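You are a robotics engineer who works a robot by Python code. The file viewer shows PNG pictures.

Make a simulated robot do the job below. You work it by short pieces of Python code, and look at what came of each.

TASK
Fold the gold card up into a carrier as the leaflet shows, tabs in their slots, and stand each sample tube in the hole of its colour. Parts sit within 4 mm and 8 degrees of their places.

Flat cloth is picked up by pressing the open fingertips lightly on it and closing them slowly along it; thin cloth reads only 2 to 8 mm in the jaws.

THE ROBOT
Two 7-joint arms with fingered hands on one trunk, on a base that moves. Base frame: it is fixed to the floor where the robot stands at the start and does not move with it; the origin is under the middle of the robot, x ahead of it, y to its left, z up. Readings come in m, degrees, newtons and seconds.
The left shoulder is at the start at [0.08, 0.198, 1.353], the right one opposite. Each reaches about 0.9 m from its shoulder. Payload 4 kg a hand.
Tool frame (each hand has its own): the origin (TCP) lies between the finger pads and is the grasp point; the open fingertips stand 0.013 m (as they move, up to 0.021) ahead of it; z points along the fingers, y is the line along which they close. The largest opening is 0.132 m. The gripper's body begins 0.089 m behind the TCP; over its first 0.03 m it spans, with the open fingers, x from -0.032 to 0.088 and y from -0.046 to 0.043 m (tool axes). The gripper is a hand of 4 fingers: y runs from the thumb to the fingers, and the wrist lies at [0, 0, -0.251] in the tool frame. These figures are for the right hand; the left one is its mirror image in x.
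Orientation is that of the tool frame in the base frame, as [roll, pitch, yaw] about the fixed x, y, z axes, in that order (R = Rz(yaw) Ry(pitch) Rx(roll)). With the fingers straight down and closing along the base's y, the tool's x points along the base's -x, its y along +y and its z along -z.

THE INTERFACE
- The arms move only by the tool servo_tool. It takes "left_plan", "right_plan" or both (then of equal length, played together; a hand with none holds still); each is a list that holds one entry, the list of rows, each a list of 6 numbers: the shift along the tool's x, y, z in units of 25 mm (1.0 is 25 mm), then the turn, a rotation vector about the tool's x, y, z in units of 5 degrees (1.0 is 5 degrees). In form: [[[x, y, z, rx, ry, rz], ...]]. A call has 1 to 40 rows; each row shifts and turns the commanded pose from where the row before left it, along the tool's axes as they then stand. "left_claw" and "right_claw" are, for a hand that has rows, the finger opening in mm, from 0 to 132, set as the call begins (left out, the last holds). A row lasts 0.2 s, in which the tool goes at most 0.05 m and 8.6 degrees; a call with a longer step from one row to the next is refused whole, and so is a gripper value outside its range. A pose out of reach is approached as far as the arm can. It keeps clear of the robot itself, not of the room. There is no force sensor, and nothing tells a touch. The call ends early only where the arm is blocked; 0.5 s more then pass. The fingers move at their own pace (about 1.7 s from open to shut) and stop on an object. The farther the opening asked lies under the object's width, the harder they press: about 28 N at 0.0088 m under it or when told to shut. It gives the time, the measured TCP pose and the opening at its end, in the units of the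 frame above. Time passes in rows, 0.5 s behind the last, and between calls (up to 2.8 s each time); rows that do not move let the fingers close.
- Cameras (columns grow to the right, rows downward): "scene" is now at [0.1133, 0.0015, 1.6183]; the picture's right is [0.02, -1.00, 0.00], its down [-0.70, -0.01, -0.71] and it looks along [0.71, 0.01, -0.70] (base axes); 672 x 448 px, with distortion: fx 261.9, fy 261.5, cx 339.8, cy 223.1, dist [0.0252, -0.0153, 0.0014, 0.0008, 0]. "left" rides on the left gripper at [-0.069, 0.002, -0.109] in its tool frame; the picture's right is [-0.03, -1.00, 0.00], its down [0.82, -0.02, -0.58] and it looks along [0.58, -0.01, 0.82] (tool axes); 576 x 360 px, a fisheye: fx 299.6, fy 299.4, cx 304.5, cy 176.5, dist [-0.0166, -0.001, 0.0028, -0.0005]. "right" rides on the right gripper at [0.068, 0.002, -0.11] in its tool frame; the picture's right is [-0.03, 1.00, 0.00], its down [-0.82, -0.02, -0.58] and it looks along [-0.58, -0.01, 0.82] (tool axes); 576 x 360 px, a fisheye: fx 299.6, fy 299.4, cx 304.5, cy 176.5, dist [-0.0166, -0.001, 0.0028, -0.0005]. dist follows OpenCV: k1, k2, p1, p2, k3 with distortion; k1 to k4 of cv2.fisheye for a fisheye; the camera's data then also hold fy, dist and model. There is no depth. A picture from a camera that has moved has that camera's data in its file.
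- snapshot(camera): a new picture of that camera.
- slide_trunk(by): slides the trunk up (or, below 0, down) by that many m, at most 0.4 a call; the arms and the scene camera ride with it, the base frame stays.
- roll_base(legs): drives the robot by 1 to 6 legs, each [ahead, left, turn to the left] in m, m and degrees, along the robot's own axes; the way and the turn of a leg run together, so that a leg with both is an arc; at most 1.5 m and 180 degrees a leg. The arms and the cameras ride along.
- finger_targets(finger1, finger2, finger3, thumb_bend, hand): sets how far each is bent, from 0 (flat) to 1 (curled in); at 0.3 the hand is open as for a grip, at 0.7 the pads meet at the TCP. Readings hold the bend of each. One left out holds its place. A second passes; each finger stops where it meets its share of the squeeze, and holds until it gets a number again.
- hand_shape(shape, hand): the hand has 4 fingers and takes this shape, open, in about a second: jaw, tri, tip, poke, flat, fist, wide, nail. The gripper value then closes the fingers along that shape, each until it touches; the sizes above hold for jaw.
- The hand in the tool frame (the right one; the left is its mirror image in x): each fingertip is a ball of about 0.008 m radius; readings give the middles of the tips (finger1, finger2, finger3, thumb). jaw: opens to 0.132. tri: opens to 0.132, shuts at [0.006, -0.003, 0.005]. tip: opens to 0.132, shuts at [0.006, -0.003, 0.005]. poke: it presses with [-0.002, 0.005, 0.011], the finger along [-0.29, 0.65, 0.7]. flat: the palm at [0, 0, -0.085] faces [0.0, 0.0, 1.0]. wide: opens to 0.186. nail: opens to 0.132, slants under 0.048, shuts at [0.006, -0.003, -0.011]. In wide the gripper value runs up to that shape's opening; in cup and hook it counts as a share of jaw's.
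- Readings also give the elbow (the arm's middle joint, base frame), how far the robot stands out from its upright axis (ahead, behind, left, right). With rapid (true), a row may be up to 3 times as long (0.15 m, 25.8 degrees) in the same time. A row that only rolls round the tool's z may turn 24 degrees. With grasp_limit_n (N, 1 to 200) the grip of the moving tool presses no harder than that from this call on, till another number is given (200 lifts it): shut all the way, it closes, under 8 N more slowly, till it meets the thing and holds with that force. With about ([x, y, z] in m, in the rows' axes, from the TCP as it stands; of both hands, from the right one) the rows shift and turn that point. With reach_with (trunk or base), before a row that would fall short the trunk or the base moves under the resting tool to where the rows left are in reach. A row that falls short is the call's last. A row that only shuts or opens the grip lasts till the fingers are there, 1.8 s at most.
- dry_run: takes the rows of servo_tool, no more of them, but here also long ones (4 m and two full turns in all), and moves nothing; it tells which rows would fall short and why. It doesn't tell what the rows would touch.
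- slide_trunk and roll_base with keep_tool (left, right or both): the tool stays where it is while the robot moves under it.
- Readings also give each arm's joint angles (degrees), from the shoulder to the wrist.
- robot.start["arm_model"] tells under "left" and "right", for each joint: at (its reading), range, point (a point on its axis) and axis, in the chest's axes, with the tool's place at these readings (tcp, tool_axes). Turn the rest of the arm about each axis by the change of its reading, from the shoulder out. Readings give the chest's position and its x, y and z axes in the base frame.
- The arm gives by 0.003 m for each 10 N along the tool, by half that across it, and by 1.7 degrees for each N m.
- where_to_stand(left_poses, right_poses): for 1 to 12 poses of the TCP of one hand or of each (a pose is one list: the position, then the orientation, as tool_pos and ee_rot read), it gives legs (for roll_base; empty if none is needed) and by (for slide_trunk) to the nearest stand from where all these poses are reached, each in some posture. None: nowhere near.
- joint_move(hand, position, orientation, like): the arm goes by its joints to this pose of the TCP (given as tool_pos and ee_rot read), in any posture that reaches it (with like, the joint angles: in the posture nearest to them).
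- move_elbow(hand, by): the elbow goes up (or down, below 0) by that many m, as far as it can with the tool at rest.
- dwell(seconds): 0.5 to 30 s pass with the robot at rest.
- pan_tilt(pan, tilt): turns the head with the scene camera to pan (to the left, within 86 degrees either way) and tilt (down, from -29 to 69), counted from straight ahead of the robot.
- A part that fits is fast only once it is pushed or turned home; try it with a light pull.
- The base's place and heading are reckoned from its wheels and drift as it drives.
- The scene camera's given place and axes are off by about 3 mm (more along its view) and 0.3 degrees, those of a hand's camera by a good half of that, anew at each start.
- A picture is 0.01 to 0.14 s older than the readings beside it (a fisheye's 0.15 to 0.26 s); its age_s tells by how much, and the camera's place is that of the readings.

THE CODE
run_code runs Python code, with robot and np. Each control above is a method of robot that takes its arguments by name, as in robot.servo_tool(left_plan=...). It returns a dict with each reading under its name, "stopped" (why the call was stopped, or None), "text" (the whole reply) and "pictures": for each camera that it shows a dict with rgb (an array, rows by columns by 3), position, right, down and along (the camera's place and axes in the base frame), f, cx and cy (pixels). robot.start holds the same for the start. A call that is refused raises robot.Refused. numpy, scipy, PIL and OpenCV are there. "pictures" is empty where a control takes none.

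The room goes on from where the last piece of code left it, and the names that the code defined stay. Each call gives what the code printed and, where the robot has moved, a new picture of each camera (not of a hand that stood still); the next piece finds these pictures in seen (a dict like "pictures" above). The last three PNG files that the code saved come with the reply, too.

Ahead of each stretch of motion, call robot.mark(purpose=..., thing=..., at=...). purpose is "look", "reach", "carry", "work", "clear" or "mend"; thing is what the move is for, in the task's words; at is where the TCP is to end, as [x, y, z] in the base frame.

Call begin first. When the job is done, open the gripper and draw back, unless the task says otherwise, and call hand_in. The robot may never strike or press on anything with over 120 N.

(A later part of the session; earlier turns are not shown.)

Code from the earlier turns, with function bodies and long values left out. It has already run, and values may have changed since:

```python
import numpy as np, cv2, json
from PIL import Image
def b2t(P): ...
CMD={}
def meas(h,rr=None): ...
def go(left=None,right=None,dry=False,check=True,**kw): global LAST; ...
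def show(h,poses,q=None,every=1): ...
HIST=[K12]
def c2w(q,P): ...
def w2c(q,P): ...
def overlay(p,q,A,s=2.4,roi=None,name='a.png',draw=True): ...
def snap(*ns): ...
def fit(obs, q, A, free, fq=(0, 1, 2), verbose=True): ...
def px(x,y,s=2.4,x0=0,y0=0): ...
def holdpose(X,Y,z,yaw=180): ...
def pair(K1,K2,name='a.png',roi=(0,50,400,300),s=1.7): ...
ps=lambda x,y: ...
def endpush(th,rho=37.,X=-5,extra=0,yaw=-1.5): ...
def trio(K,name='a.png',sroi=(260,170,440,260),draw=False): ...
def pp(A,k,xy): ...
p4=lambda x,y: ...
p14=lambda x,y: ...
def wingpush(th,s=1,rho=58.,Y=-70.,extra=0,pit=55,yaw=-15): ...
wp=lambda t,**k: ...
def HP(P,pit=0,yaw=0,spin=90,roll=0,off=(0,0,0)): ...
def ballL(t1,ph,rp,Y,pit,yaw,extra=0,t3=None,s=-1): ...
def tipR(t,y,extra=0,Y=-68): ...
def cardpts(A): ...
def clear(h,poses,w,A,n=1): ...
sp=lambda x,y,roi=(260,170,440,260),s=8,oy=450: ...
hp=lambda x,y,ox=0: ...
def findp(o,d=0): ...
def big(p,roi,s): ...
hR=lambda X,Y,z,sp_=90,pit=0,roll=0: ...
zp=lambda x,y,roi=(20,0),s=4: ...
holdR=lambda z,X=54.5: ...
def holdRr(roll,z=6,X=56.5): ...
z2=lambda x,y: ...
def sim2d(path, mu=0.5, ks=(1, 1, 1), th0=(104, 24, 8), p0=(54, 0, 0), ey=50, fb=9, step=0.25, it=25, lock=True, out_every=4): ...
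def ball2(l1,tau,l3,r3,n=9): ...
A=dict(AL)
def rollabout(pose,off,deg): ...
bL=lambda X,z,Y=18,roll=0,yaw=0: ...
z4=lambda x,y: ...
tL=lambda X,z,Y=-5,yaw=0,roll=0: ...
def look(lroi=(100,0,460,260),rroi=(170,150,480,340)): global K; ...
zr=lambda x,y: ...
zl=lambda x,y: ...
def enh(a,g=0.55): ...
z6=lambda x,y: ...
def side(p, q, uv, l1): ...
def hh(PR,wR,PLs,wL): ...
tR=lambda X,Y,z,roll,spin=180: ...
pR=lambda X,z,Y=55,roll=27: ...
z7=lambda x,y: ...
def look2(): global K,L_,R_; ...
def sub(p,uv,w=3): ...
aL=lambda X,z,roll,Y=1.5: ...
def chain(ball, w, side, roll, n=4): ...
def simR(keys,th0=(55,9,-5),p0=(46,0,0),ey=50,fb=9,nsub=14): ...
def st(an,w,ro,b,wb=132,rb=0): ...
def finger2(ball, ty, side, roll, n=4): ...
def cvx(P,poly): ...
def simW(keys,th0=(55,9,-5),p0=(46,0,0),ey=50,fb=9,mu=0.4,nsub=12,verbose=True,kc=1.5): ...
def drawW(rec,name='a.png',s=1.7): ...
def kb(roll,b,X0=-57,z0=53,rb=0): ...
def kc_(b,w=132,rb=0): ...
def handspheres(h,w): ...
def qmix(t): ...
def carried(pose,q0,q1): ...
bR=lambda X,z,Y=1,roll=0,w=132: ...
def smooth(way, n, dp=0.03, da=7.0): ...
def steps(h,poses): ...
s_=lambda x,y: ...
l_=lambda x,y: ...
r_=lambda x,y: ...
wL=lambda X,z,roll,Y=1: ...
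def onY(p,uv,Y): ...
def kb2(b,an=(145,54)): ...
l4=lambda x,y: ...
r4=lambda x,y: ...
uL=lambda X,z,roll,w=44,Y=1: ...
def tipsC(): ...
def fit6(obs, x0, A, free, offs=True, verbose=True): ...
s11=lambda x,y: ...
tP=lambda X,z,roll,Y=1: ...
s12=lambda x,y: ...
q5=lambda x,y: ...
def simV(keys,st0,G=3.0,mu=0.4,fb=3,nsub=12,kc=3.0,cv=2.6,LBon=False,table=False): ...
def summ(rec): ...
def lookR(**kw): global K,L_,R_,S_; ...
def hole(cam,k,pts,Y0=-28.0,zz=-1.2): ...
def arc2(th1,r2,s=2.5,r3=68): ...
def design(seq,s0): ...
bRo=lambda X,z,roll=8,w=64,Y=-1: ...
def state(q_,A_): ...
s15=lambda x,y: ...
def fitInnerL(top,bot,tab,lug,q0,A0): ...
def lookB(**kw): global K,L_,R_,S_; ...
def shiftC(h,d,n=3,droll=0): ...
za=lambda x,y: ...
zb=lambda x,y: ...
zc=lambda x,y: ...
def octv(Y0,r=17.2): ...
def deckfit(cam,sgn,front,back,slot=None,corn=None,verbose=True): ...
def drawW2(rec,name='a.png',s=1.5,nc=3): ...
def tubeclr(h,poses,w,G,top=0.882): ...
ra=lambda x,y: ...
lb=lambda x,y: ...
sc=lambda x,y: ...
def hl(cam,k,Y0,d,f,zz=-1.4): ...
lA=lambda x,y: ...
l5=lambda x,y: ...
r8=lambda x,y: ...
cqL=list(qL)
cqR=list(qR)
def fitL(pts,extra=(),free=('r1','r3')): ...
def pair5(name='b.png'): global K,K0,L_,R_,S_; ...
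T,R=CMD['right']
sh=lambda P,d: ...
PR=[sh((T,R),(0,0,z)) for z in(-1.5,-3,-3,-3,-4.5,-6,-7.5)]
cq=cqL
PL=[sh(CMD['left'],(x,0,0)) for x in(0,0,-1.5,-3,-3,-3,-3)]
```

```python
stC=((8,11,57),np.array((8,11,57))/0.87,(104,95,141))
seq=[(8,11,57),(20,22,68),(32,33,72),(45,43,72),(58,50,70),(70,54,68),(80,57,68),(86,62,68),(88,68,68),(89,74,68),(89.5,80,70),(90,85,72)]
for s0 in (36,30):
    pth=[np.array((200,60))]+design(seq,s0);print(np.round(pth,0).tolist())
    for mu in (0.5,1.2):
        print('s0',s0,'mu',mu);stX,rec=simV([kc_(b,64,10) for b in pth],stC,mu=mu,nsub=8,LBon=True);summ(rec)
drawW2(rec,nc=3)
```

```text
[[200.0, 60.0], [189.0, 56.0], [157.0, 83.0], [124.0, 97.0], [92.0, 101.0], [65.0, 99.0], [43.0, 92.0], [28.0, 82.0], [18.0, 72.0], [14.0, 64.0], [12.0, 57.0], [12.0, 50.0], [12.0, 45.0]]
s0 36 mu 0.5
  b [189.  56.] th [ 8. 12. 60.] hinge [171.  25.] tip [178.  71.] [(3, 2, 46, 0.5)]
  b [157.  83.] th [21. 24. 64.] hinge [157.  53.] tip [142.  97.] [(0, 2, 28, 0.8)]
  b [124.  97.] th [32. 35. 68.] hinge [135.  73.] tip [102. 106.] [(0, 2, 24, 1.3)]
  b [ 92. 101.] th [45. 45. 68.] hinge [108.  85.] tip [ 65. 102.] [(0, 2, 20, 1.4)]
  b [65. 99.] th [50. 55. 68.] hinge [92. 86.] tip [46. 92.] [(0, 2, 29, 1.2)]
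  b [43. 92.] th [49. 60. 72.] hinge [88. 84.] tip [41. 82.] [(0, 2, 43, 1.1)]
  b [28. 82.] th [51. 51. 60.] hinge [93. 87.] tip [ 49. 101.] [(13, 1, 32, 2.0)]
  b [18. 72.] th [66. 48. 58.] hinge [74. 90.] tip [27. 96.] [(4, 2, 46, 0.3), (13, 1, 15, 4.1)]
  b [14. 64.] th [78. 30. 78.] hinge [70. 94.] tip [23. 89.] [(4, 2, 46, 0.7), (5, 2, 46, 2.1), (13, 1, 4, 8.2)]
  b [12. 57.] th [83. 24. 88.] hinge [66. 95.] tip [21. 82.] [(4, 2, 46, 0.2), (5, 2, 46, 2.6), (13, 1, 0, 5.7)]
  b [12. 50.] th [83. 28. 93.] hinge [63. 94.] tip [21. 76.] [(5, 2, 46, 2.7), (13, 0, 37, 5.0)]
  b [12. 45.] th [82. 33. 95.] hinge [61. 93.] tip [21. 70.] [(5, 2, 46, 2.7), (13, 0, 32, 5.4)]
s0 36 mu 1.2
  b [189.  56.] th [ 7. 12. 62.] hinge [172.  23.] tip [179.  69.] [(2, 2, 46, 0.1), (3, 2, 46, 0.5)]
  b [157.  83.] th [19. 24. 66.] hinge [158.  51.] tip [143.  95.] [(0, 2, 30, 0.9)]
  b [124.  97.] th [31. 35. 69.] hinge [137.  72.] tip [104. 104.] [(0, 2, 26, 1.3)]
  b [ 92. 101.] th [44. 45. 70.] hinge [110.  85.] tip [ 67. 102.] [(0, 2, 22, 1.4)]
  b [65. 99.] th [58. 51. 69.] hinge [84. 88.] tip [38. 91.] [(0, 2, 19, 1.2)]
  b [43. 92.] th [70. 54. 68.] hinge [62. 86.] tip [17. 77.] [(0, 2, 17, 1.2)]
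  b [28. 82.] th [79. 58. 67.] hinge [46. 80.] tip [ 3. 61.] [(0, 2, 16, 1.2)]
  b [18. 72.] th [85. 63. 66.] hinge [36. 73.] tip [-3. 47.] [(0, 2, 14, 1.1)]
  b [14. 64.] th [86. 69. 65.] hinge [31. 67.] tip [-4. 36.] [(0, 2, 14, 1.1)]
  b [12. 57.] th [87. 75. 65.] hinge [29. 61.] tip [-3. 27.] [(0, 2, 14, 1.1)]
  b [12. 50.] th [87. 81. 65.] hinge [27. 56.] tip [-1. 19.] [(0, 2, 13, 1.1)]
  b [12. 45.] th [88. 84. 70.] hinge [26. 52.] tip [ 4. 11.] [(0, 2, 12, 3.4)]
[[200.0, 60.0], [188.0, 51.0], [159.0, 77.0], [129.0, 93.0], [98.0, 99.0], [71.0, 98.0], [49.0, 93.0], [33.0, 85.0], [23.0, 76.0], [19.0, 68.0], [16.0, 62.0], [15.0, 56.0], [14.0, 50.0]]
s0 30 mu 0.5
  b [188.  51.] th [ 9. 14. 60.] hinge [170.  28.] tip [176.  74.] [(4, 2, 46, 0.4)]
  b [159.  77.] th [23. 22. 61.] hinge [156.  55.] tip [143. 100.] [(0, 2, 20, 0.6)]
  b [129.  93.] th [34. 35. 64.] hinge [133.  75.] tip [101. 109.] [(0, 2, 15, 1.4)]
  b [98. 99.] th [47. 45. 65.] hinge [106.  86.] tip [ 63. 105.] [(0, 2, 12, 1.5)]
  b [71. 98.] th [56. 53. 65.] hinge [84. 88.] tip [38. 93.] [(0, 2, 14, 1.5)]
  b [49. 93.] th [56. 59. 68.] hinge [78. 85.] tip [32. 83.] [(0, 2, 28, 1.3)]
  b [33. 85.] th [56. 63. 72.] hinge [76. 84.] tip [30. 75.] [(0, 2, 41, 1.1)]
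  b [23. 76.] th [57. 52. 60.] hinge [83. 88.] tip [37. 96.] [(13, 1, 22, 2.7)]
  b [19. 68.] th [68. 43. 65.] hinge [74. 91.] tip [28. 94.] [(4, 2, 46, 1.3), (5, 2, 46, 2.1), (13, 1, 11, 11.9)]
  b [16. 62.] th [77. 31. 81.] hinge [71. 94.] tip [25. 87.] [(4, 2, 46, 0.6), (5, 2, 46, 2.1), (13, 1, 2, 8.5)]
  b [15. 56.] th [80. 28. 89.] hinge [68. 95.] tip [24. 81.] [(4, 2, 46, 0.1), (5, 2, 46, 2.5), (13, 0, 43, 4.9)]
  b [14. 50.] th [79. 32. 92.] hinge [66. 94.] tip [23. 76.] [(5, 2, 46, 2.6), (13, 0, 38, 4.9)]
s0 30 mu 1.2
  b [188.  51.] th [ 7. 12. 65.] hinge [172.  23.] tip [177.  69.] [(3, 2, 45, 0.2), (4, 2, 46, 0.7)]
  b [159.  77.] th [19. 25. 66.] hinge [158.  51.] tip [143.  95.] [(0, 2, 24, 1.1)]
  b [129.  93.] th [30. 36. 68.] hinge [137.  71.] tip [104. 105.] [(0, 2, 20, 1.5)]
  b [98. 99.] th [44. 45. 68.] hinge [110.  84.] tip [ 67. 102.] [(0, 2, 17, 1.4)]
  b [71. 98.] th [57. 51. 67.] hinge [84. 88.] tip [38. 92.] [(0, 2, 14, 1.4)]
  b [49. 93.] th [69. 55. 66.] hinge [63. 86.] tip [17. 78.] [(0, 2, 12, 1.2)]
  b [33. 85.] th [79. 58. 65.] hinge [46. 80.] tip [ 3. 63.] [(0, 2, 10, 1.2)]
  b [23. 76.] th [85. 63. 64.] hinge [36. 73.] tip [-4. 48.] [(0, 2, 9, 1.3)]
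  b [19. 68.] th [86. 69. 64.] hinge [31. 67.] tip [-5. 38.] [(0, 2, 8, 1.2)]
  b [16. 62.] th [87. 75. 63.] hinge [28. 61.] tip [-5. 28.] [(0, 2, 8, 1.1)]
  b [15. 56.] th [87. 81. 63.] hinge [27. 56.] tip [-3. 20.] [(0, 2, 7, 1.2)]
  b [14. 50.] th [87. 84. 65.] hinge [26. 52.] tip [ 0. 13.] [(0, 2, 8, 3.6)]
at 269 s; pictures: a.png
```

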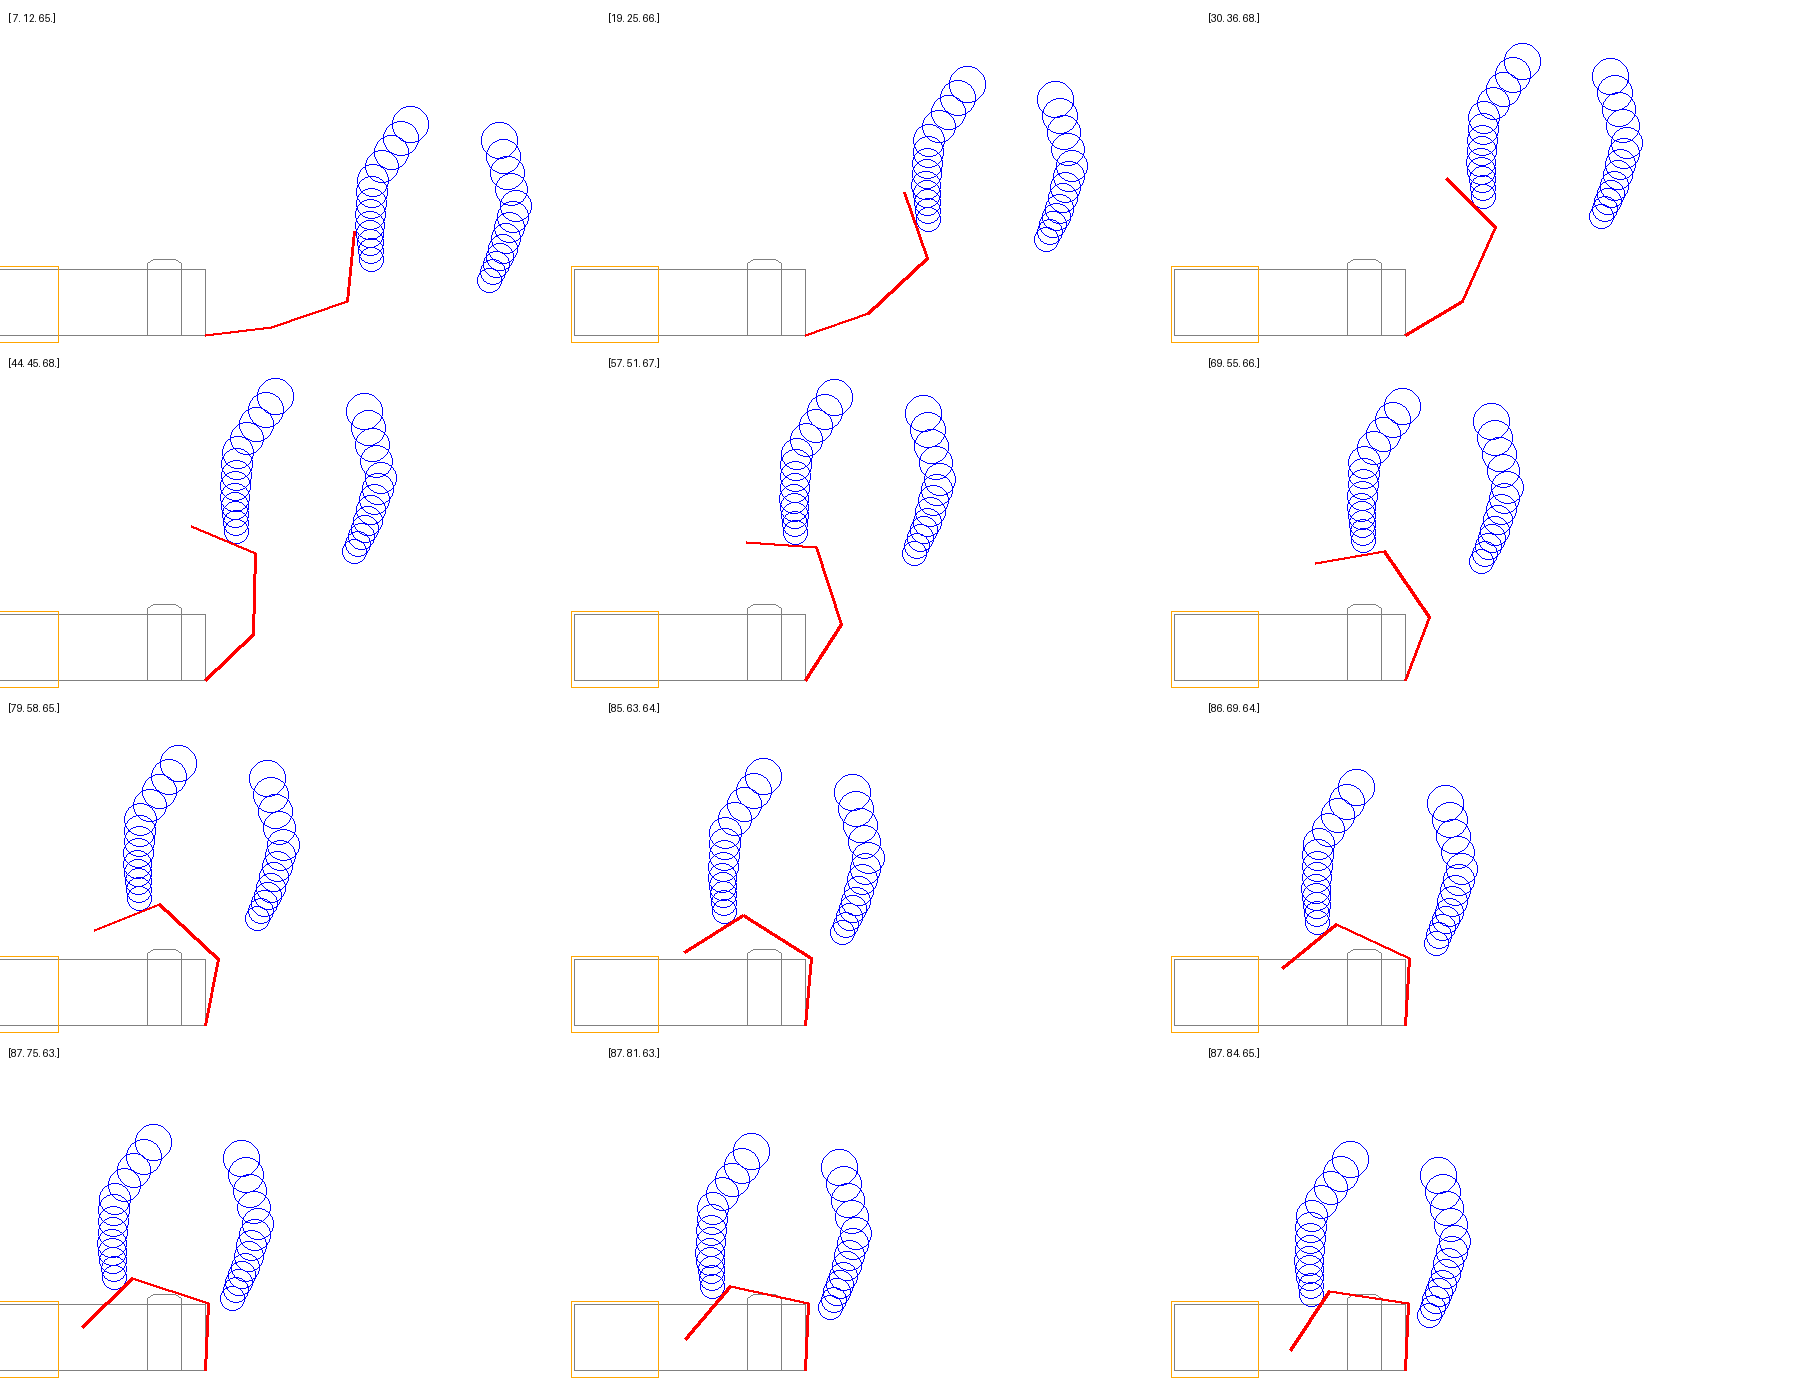

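```python
K=HIST[-1];L_=K['left']
Image.fromarray(enh(big(L_,(0,0,320,200),5),.7)).save('b.png')
cqL=[0.8440,0.0955,1.3,0.7825];cq=cqL;A.update(r1=91,r2=88,r3=93,l1=8,l2=11,l3=57)
Image.fromarray(overlay(L_,cqL,A,s=2.4,name=None)).save('a.png')
wC=64
way=[CMD['left'],uL(11,36,1.5,132,3),uL(2,70,1,132,0),tP(-105,94,-2,-4),tP(-170,95,-7,-6),uL(-190,92,-10,wC,-6)]
PT=smooth(way,12);steps('left',PT)
for w in(132,64): clear('left',PT,w,A,n=1);tubeclr('left',PT,w,np.array([0.592,0.144]))
hh([meas('right')]*12,44,PT,132);show('left',PT,every=4);go(left=PT,dry=True);
```

```text
left mm [10, 20, 18, 19, 20, 19, 19, 20, 19, 19, 19, 10] deg [0.7, 0.3, 0.3, 1.5, 1.5, 1.5, 1.5, 1.5, 1.1, 1.0, 1.0, 0.5]
0:f1.0/r3 2 | 1:f2.0/r2 8 | 2:f2.0/r3 23 | 3:th.0/l3 18 | 4:th.0/l3 9 | 5:th.0/l3 13 | 6:th.0/l3 28 | 7:th.0/l3 46 | 8:th.0/l3 64 | 9:f1.0/l3 54 | 10:f1.0/l3 38 | 11:f1.0/l3 30
['f3.0 95', 'f3.0 91', 'f3.0 86', 'f3.0 74', 'f3.0 57', 'f3.0 42', 'f3.0 29', 'f3.3 20', 'f3.3 16', 'f3.4 21', 'f3.5 31', 'f3.5 37']
0:f3.0/l1 22 | 1:f2.1/r2 40 | 2:f1.0/e 43 | 3:f1.0/e 46 | 4:th.0/l3 33 | 5:th.0/l3 18 | 6:th.0/l3 9 | 7:th.0/l3 17 | 8:th.0/l3 33 | 9:f1.0/l3 25 | 10:f1.0/l3 15 | 11:f1.0/l3 15
['f3.8 118', 'f3.8 114', 'f3.7 111', 'f3.5 99', 'f3.5 81', 'f3.5 65', 'f3.4 48', 'f3.4 33', 'f3.4 22', 'f3.4 16', 'f3.0 18', 'f3.0 21']
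0:f2.1/f2.3 17 | 1:f2.1/f2.0 18 | 2:f2.4/f2.0 20 | 3:f2.5/f2.0 34 | 4:f2.6/f2.0 53 | 5:f2.7/f2.0 72 | 6:f2.7/f2.0 91 | 7:f2.7/f2.0 111 | 8:f2.8/f2.0 130 | 9:f2.8/f2.0 150 | 10:f2.7/f2.0 169 | 11:f2.7/f2.0 178
[0.782 0.097 0.822] [-16.   5.  37.  68. 121. 144.  49.] 0.0 [ 0.71 -0.19  1.  ] [0.79 0.1  1.07]
[0.739 0.089 0.877] [ -8.  -4.  57.  64. 115. 156.  33.] 0.0 [ 0.69 -0.2   1.03] [0.73 0.09 1.13]
[0.662 0.085 0.877] [  5.  -7.  60.  63. 121. 157.  22.] 0.0 [ 0.66 -0.2   1.03] [0.63 0.08 1.13]
[0.614 0.084 0.872] [ 13.  -5.  59.  60. 124. 156.  16.] 0.0001 [ 0.64 -0.2   1.03] [0.57 0.08 1.12]
every row is in reach
left fingertips at the last pose, as now bent (base frame): [[1.116, -0.496, 0.881], [1.131, -0.463, 0.879], [0.999, -0.4, 0.853], [0.983, -0.434, 0.854]]
at 269 s; pictures: scene, b.png, a.png
```

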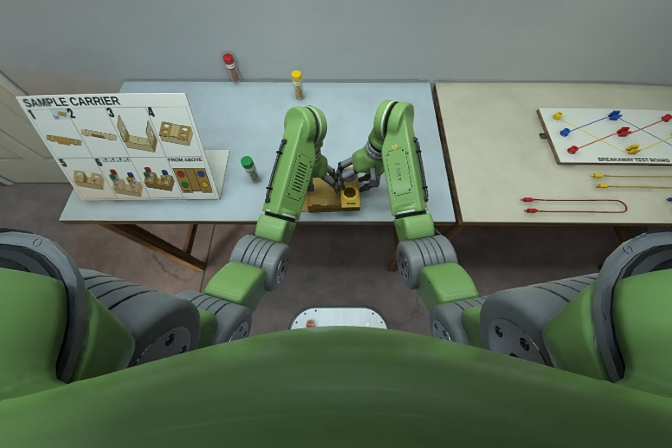

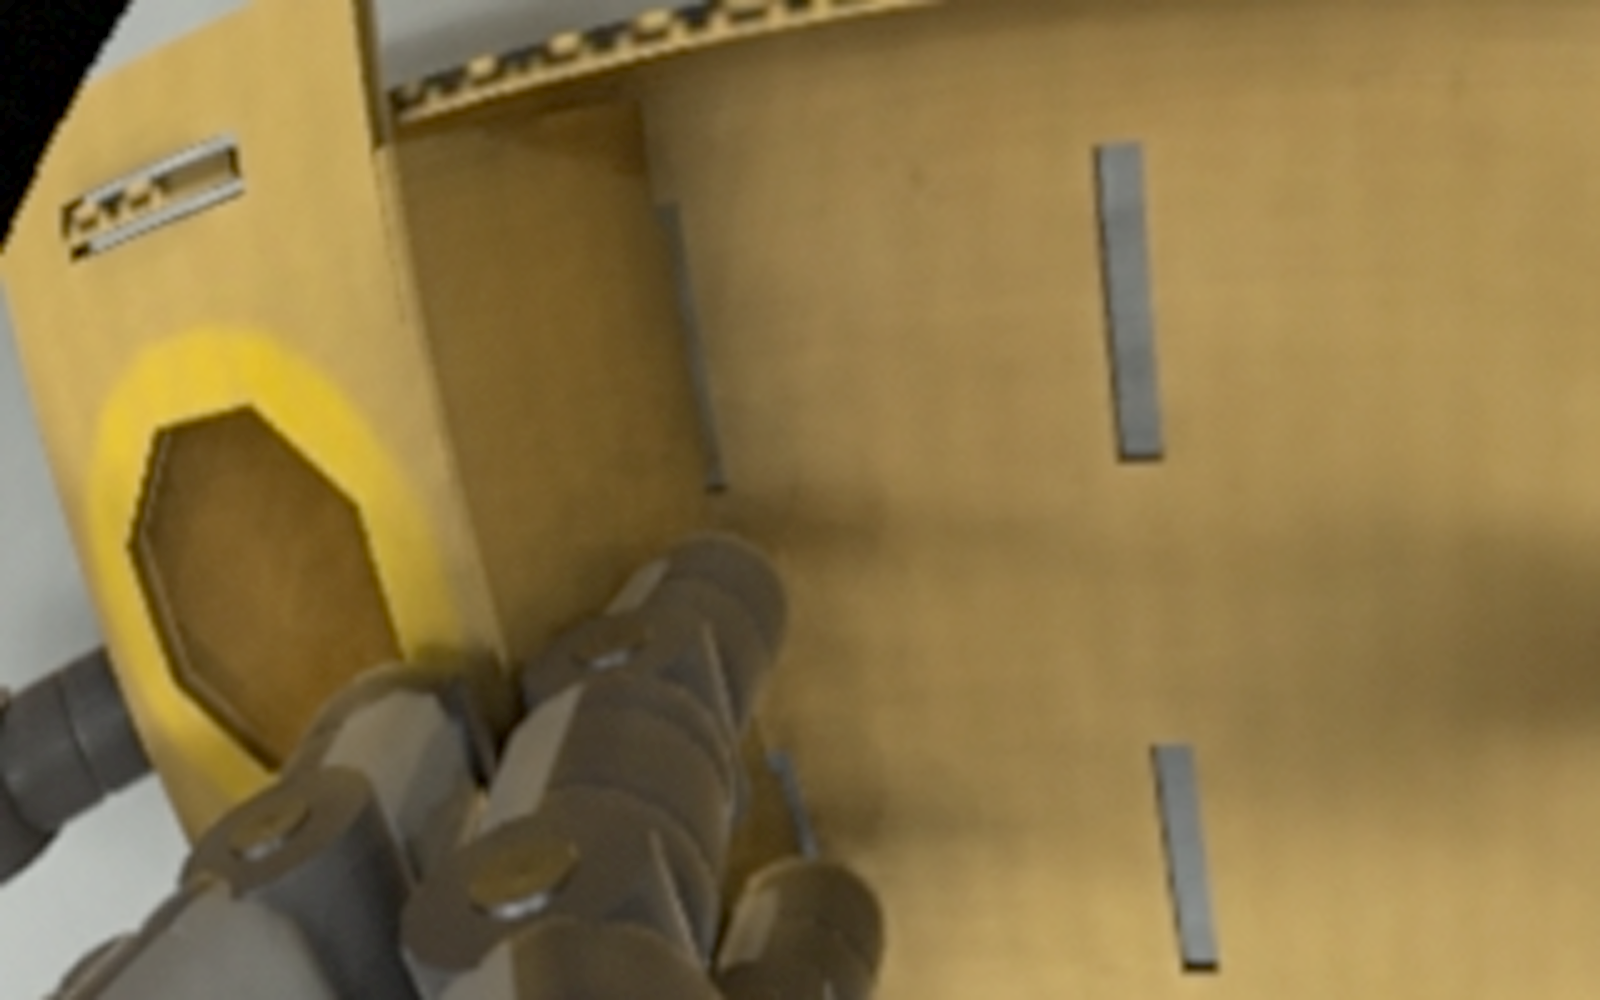

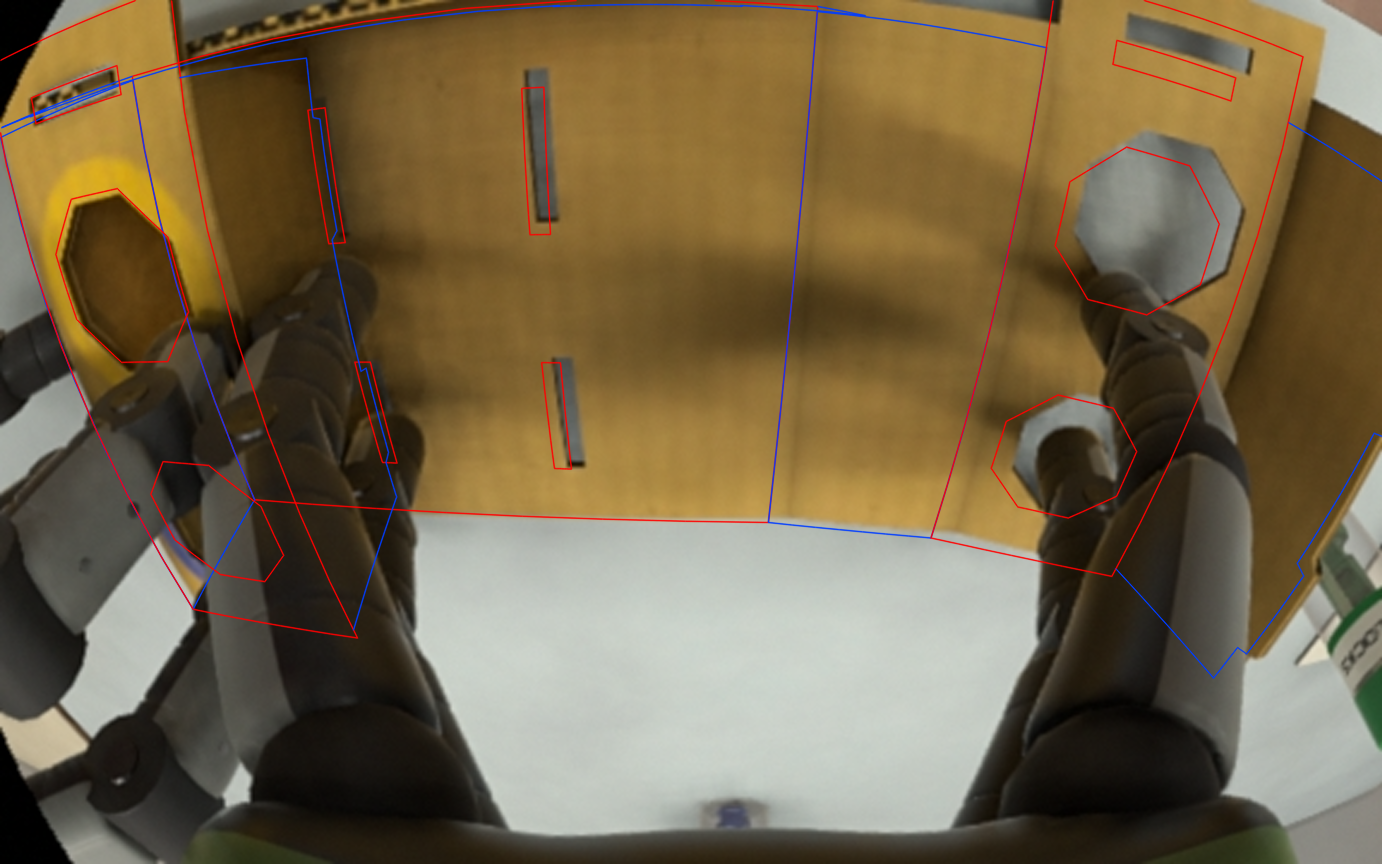

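```python
cqL=[0.8424,0.0945,2.8,0.7825];cq=cqL
way=[CMD['left'],uL(10,36,1.5,132,3),uL(2,72,1,132,0),tP(-105,99,-2,-4),tP(-170,97,-7,-7),uL(-190,92,-10,wC,-7)]
PT=smooth(way,12)
for w in(132,64): clear('left',PT,w,A,n=1);tubeclr('left',PT,w,np.array([0.592,0.144]))
robot.mark(purpose='reach',thing='left wing: outer face of the inner wall',at=PT[-1][0].round(3).tolist())
go(left=PT,left_claw=wC);tipsC()
K=snap();L_=K['left'];R_=K['right'];S_=K['scene']
Image.fromarray(np.vstack([overlay(R_,cqR,A,s=2.4,name=None,draw=False),overlay(L_,cqL,A,s=2.4,name=None)])).save('a.png')
Image.fromarray(enh(big(L_,(0,0,576,360),2.8),.7)).save('b.png')
```

```text
0:f2.0/r3 2 | 1:f2.0/r2 8 | 2:f2.0/r3 23 | 3:th.0/l3 21 | 4:th.0/l3 15 | 5:th.0/l3 15 | 6:th.0/l3 28 | 7:th.0/l3 45 | 8:th.0/l3 63 | 9:f1.0/l3 55 | 10:f1.0/l3 38 | 11:f1.0/l3 30
['f3.0 94', 'f3.0 89', 'f3.0 86', 'f3.0 76', 'f3.0 60', 'f3.0 47', 'f3.0 35', 'f3.2 27', 'f3.3 25', 'f3.4 30', 'f3.5 39', 'f3.5 45']
0:th.0/l1 22 | 1:f1.0/e 40 | 2:f1.0/e 43 | 3:f1.0/e 48 | 4:th.0/l3 38 | 5:th.0/l3 22 | 6:th.0/l3 12 | 7:th.0/l3 17 | 8:th.0/l3 32 | 9:f1.0/l3 26 | 10:f1.0/l3 16 | 11:f1.0/l3 15
['f3.8 117', 'f3.8 112', 'f3.7 111', 'f3.5 101', 'f3.4 84', 'f3.4 68', 'f3.4 52', 'f3.4 38', 'f3.4 29', 'f3.4 25', 'f3.0 27', 'f3.0 30']
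t 272.3 stopped None
  left pos [ 1.0518 -0.455   0.871 ] err mm [-1.2 -0.4 -1.5] deg [-0.3  0.   0.1] w 0.0635 q [13.4, -9.3, 62.8, 59.1, 127.5, 151.8, 20.1]
  right pos [ 1.3336 -0.5702  0.8283] err mm [-0.7  2.9  2.6] deg [0.1 0.6 0.3] w 0.0454 q [-10.1, 8.8, 26.0, 77.5, 141.7, 141.3, 48.2]
NOTE ["left joints allow a turn about the tool's z of: [200.0, -160.0]"]
left [[-191.6, -26.2, 90.7], [-191.2, 10.0, 91.2], [-268.7, 10.2, 76.6], [-269.4, -27.0, 77.1]]
right [[32.4, -16.4, 55.4], [30.9, 19.4, 55.7], [88.7, 19.3, 36.0], [89.0, -16.5, 35.2]]
at 272 s; pictures: scene, left, a.png, b.png
```

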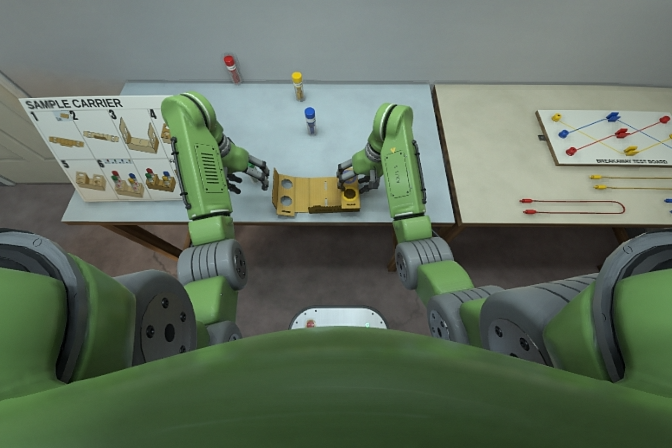

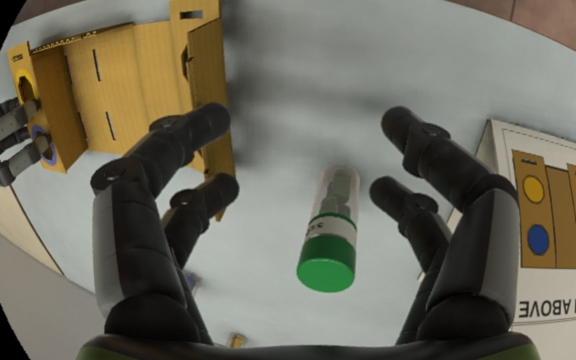

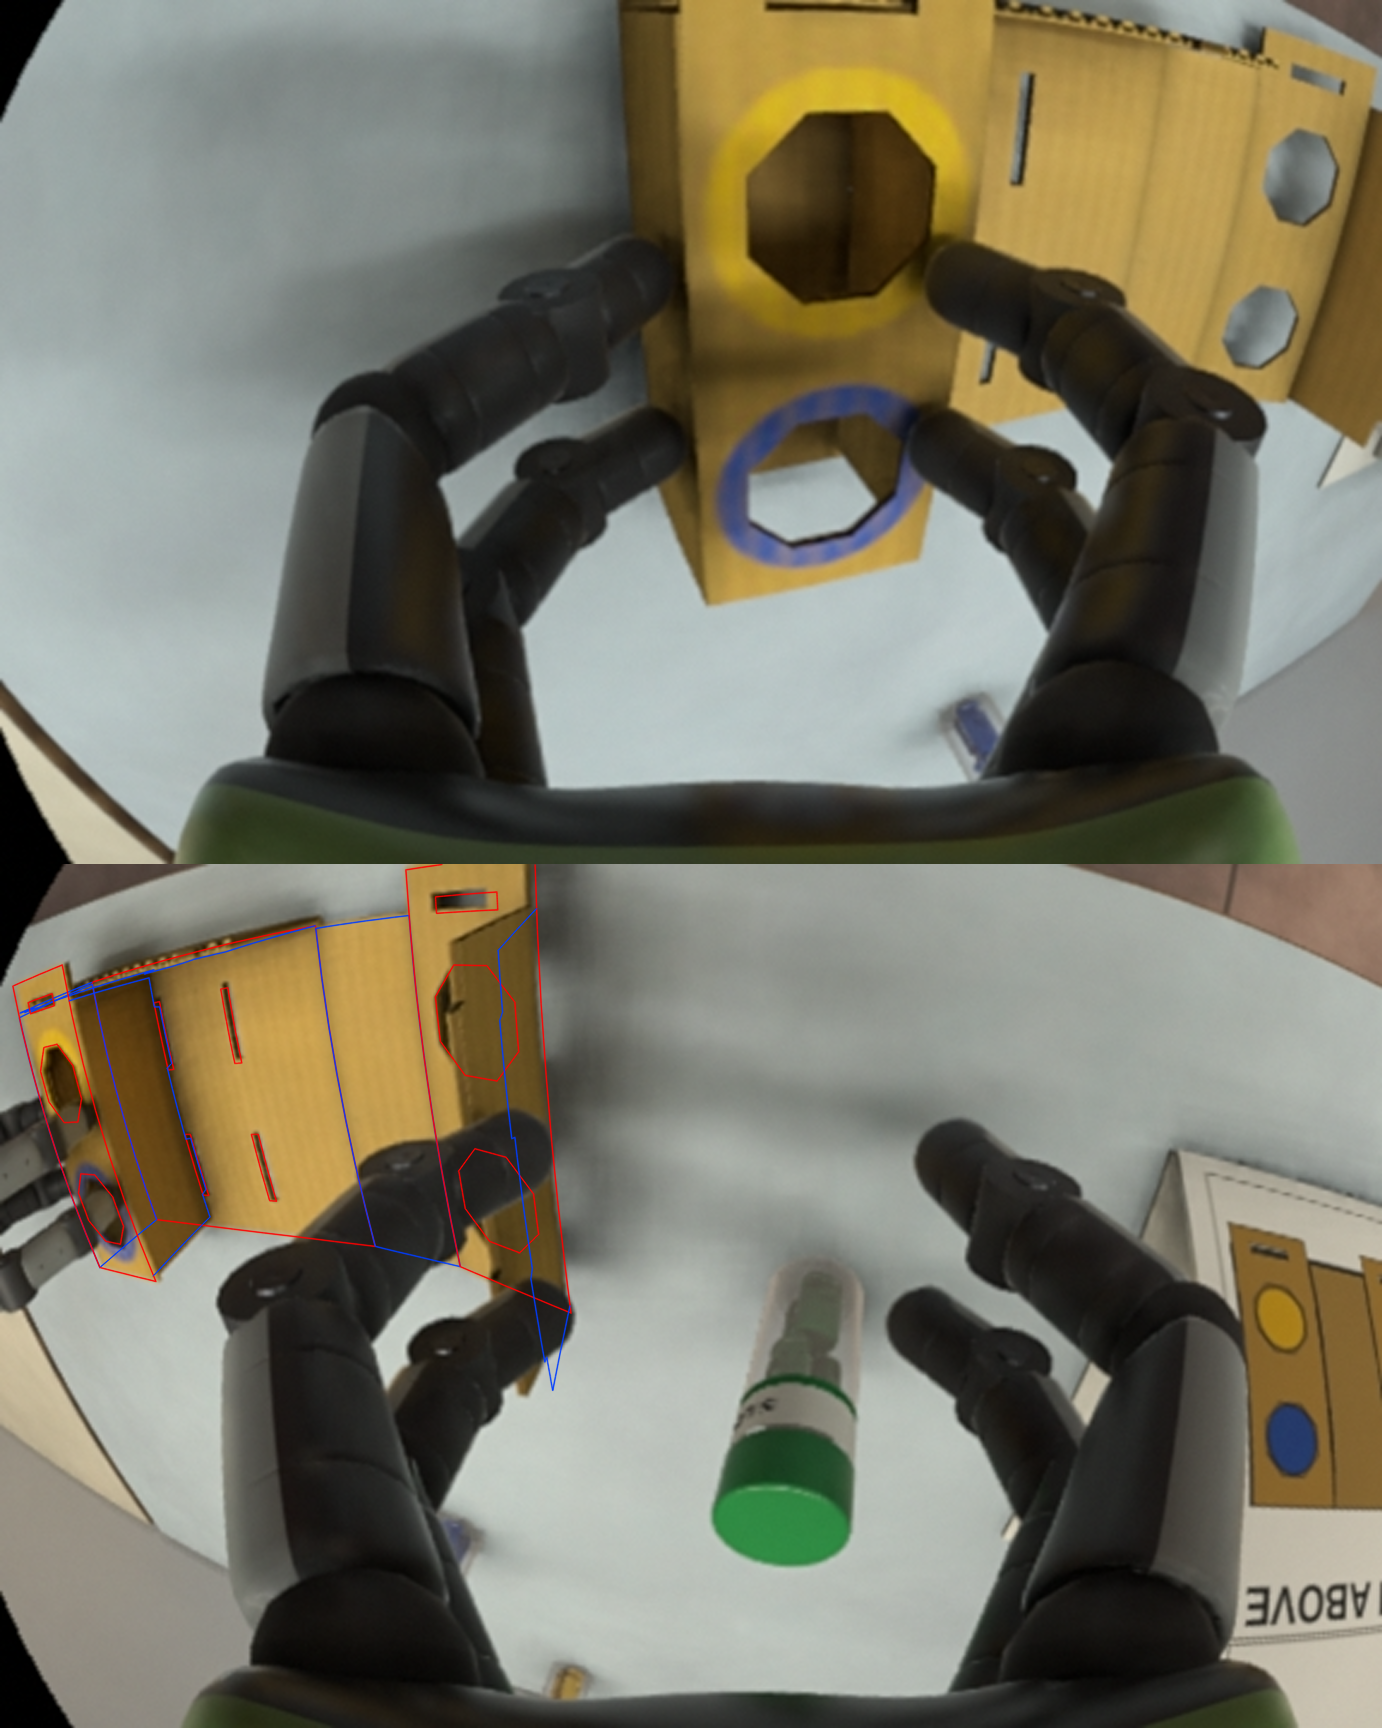

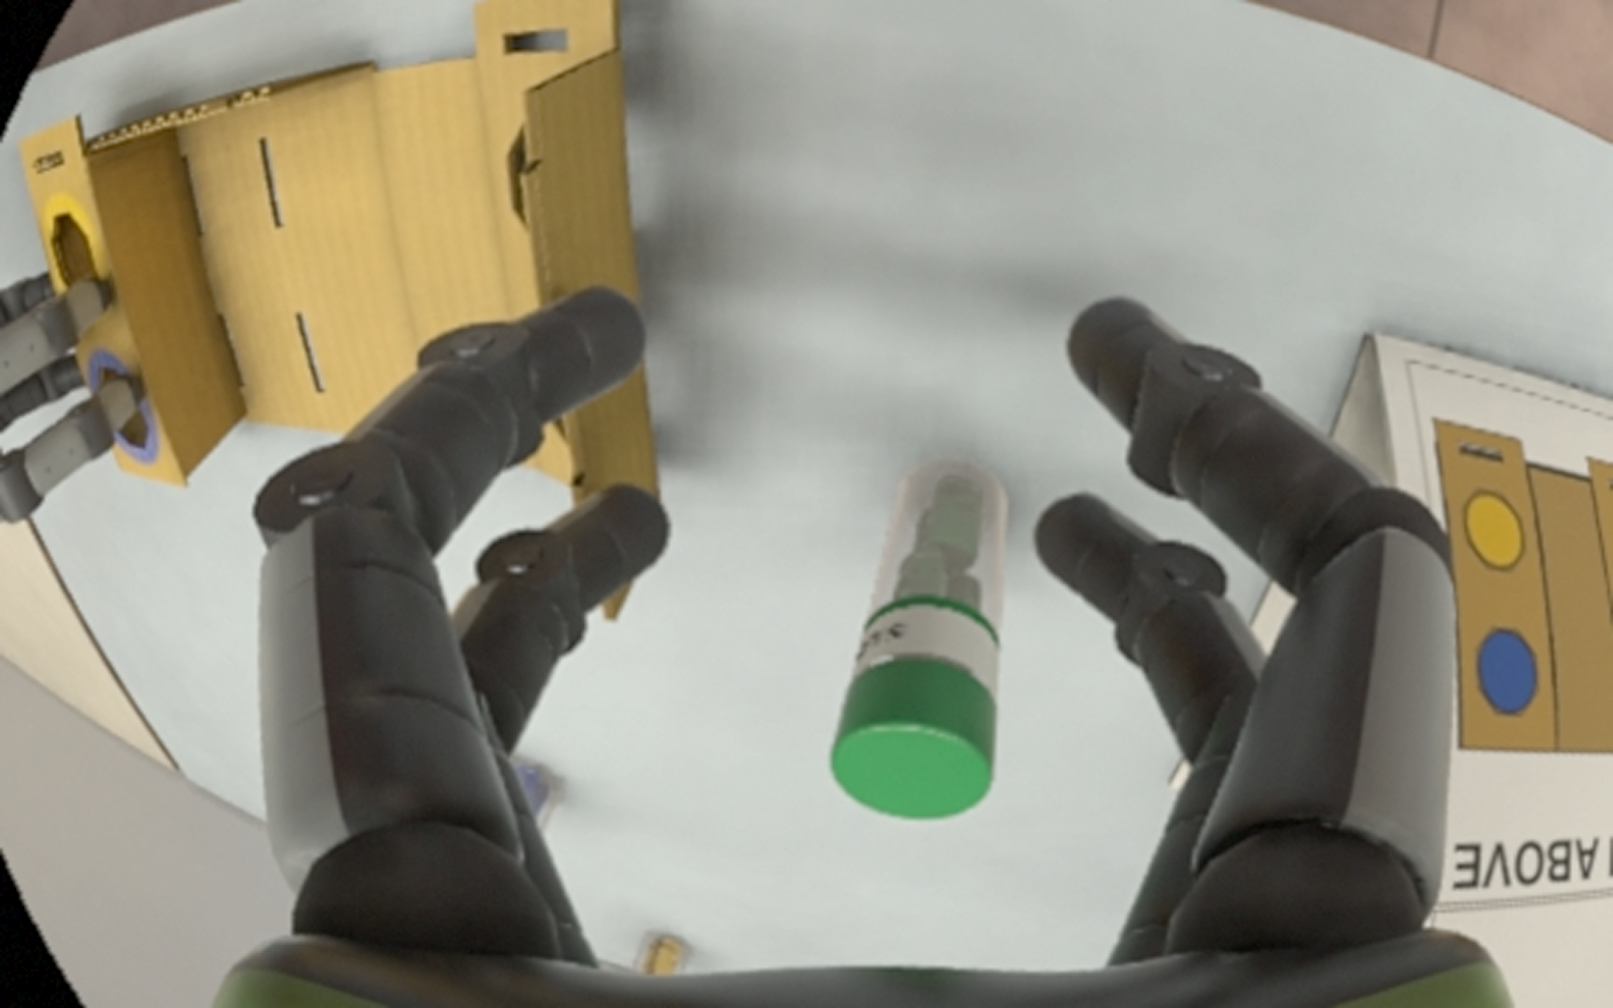

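```python
oL=[(L_,'base',(-77,-62.5,1.4),l_(375,71)),(L_,'l1',(44.3,-62.5,1.4),l_(477,57)),(L_,'base',(-26.2,-46.5,1.4),l_(266,138)),(L_,'base',(-26.2,-15.5,1.4),l_(283,226)),(L_,'base',(-26.2,15.5,1.4),l_(302,313)),(L_,'base',(-26.2,46.5,1.4),l_(324,391)),
 (L_,'l3',(0,-62,-1.4),l_(619,48)),(L_,'l3',(43.5,-60,0),l_(528,92)),(L_,'l3',(43.5,61,0),l_(610,618)),(L_,'r2',(53.7,63.5,-1.4),l_(186,485)),(L_,'r2',(53.7,-77,-1.4),l_(77,118))]
qL2,AL=fit(oL,cqL,dict(A,l3=67),['l1','l2','l3'])
r0=np.array([AL[k] for k in('l1','l2','l3')]);stC=(r0,r0/0.87,(104,95,141))
seq=[(8,11,r0[2]),(20,22,r0[2]+9),(32,33,r0[2]+12),(45,43,r0[2]+12),(58,50,r0[2]+11),(70,54,r0[2]+10),(80,57,r0[2]+9),(87,62,r0[2]+8),(89.5,68,r0[2]+8),(90.5,74,r0[2]+7),(91,80,r0[2]+7),(91,85,r0[2]+8)]
for s0 in (33,):
    pth=[np.array((190,80)),np.array((189,62))]+design(seq,s0);print(np.round(pth,0).tolist())
    for mu in (0.7,0.9,1.3):
        print('s0',s0,'mu',mu);stX,rec=simV([kc_(b,64,10) for b in pth],stC,mu=mu,nsub=8,LBon=True);summ(rec)
```

```text
[0.84   0.0931 2.8459 0.7825] {'e': 89.0, 'r1': 91.0, 'r2': 88.0, 'r3': 93.0, 'l1': 9.3, 'l2': 14.9, 'l3': 61.1} res [[-1.7, -0.4], [0.2, -0.8], [0.1, 0.9], [-0.1, 1.1], [0.0, 0.1], [-0.2, 0.3], [1.3, 0.5], [-0.4, -0.9], [0.3, 6.5], [-1.7, 0.6], [-2.0, -1.6]]
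[[190.0, 80.0], [189.0, 62.0], [186.0, 55.0], [157.0, 80.0], [126.0, 95.0], [94.0, 100.0], [67.0, 98.0], [46.0, 91.0], [30.0, 83.0], [19.0, 72.0], [15.0, 64.0], [12.0, 57.0], [11.0, 51.0], [12.0, 46.0]]
s0 33 mu 0.7
  b [189.  62.] th [ 9. 15. 61.] hinge [170.  29.] tip [174.  75.] []
  b [186.  55.] th [ 9. 15. 61.] hinge [170.  29.] tip [174.  75.] []
  b [157.  80.] th [22. 24. 63.] hinge [155.  55.] tip [140.  99.] [(0, 2, 23, 0.4)]
  b [126.  95.] th [34. 35. 67.] hinge [133.  75.] tip [100. 107.] [(0, 2, 19, 0.9)]
  b [ 94. 100.] th [47. 45. 67.] hinge [106.  86.] tip [ 62. 103.] [(0, 2, 15, 1.3)]
  b [67. 98.] th [60. 51. 68.] hinge [80. 88.] tip [33. 89.] [(0, 2, 12, 1.1)]
  b [46. 91.] th [66. 57. 68.] hinge [66. 86.] tip [20. 77.] [(0, 2, 19, 1.2)]
  b [30. 83.] th [66. 60. 72.] hinge [63. 84.] tip [19. 70.] [(0, 2, 31, 1.1)]
  b [19. 72.] th [66. 64. 74.] hinge [60. 81.] tip [18. 62.] [(0, 2, 41, 1.0)]
  b [15. 64.] th [68. 82. 65.] hinge [48. 68.] tip [ 9. 42.] [(13, 1, 5, 21.1)]
  b [12. 57.] th [68. 97. 64.] hinge [42. 55.] tip [11. 20.] [(13, 1, 3, 115.1), (14, 1, 2, 34.4)]
  b [11. 51.] th [65. 99. 64.] hinge [44. 55.] tip [13. 20.] [(13, 0, 39, 90.6), (14, 1, 3, 132.4), (15, 1, 2, 51.6)]
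  b [12. 46.] th [ 63. 101.  64.] hinge [46. 55.] tip [14. 21.] [(13, 0, 34, 97.4), (14, 0, 40, 97.0), (15, 1, 3, 120.8), (16, 1, 2, 39.9)]
s0 33 mu 0.9
  b [189.  62.] th [ 9. 15. 61.] hinge [170.  29.] tip [174.  75.] []
  b [186.  55.] th [ 9. 15. 61.] hinge [170.  29.] tip [174.  75.] []
  b [157.  80.] th [22. 24. 63.] hinge [155.  55.] tip [140.  99.] [(0, 2, 23, 0.4)]
  b [126.  95.] th [34. 35. 67.] hinge [133.  75.] tip [100. 107.] [(0, 2, 19, 0.9)]
  b [ 94. 100.] th [47. 45. 67.] hinge [106.  86.] tip [ 62. 103.] [(0, 2, 15, 1.3)]
  b [67. 98.] th [60. 51. 68.] hinge [79. 88.] tip [33. 89.] [(0, 2, 12, 1.1)]
  b [46. 91.] th [72. 55. 67.] hinge [58. 85.] tip [13. 73.] [(0, 2, 10, 0.9)]
  b [30. 83.] th [81. 58. 67.] hinge [44. 79.] tip [ 2. 59.] [(0, 2, 11, 1.1)]
  b [19. 72.] th [82. 63. 67.] hinge [39. 74.] tip [ 0. 49.] [(0, 2, 18, 1.2)]
  b [15. 64.] th [82. 69. 68.] hinge [36. 70.] tip [ 0. 41.] [(0, 2, 20, 1.2)]
  b [12. 57.] th [83. 72. 71.] hinge [33. 66.] tip [ 1. 32.] [(0, 2, 20, 1.6), (13, 0, 44, 1.1)]
  b [11. 51.] th [84. 78. 71.] hinge [31. 61.] tip [ 2. 24.] [(0, 2, 19, 1.2), (13, 0, 38, 0.5)]
  b [12. 46.] th [83. 82. 71.] hinge [31. 58.] tip [ 5. 20.] [(0, 2, 20, 1.2), (13, 0, 33, 0.2)]
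s0 33 mu 1.3
  b [189.  62.] th [ 9. 15. 61.] hinge [170.  29.] tip [174.  75.] []
  b [186.  55.] th [ 9. 15. 61.] hinge [170.  29.] tip [174.  75.] []
  b [157.  80.] th [22. 24. 63.] hinge [155.  55.] tip [140.  99.] [(0, 2, 23, 0.4)]
  b [126.  95.] th [34. 35. 67.] hinge [133.  75.] tip [100. 107.] [(0, 2, 19, 0.9)]
  b [ 94. 100.] th [47. 45. 67.] hinge [105.  86.] tip [ 62. 103.] [(0, 2, 15, 1.3)]
  b [67. 98.] th [60. 51. 68.] hinge [79. 88.] tip [33. 89.] [(0, 2, 12, 1.1)]
  b [46. 91.] th [72. 55. 67.] hinge [58. 85.] tip [13. 73.] [(0, 2, 10, 0.9)]
  b [30. 83.] th [82. 58. 67.] hinge [42. 78.] tip [ 0. 57.] [(0, 2, 8, 1.1)]
  b [19. 72.] th [89. 63. 67.] hinge [30. 70.] tip [-6. 41.] [(0, 2, 6, 1.2)]
  b [15. 64.] th [91. 69. 66.] hinge [25. 62.] tip [-7. 29.] [(0, 2, 5, 1.1)]
  b [12. 57.] th [92. 75. 66.] hinge [23. 57.] tip [-5. 20.] [(0, 2, 6, 1.1)]
  b [11. 51.] th [92. 81. 66.] hinge [22. 51.] tip [-2. 12.] [(0, 2, 6, 1.2)]
  b [12. 46.] th [90. 86. 65.] hinge [23. 48.] tip [1. 7.] [(0, 2, 7, 1.3)]
at 272 s; pictures: none, as the robot has not moved
```

```python
cq=cqL;YC=-7
bc=lambda x,z,r=-10:uL(-x+1,z+0.5,r,wC,YC)
PD=smooth([CMD['left'],bc(191,72),bc(187,57)],4)
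PC=smooth([PD[-1]]+[bc(*p) for p in((173,69),(157,80),(141,88.5),(125,95),(93,100),(66,98),(55,95))],12)
steps('left',PD+PC);tubeclr('left',PD+PC,wC,np.array([0.592,0.144]))
cq=cqR;PR=shiftC('right',(0,0,-2),n=3);cq=cqL
robot.mark(purpose='work',thing='left side wall and deck: fold up',at=PC[-1][0].round(3).tolist())
go(left=PD+PC,right=PR);tipsC()
K=snap();L_=K['left'];R_=K['right'];S_=K['scene'];A.update(l1=66,l2=53,l3=68)
Image.fromarray(np.vstack([overlay(R_,cqR,A,s=2.4,name=None),overlay(L_,cqL,A,s=2.4,name=None)])).save('a.png')
Image.fromarray(enh(big(L_,(0,0,576,360),2.8),.7)).save('b.png')
```

```text
left mm [6, 12, 12, 6, 7, 13, 13, 13, 13, 13, 13, 13, 13, 13, 13, 7] deg [0.0, 0.0, 0.0, 0.0, 0.0, 0.0, 0.0, 0.0, 0.0, 0.0, 0.0, 0.0, 0.0, 0.0, 0.0, 0.0]
['f3.0 30', 'f3.0 30', 'f3.0 29', 'f3.0 28', 'f3.0 27', 'f3.3 25', 'f3.6 24', 'f3.6 25', 'f3.5 28', 'f3.5 35', 'f3.5 43', 'f3.5 52', 'f3.6 62', 'f3.6 73', 'f3.7 83', 'f3.7 88']
t 276.0 stopped None
  left pos [ 1.1764 -0.5087  0.8767] err mm [-0.9  1.1  0.7] deg [-0.1  0.3  0. ] w 0.0643 q [-5.2, -7.2, 58.0, 65.0, 127.7, 151.5, 39.2]
  right pos [ 1.3337 -0.5703  0.8278] err mm [-0.6  2.8  4.1] deg [0.5 0.8 0.3] w 0.0453 q [-10.1, 9.3, 24.9, 78.8, 141.2, 142.1, 47.8]
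NOTE ["left joints allow a turn about the tool's z of: [220.0, -140.0]", "right joints allow a turn about the tool's z of: [120.0, -230.0]"]
left [[-55.9, -24.7, 96.1], [-55.6, 11.5, 96.7], [-133.1, 11.7, 82.6], [-133.8, -25.5, 83.0]]
right [[32.6, -16.4, 55.0], [31.1, 19.3, 55.4], [87.7, 18.8, 35.6], [89.6, -16.4, 35.4]]
at 276 s; pictures: scene, left, a.png, b.png
```

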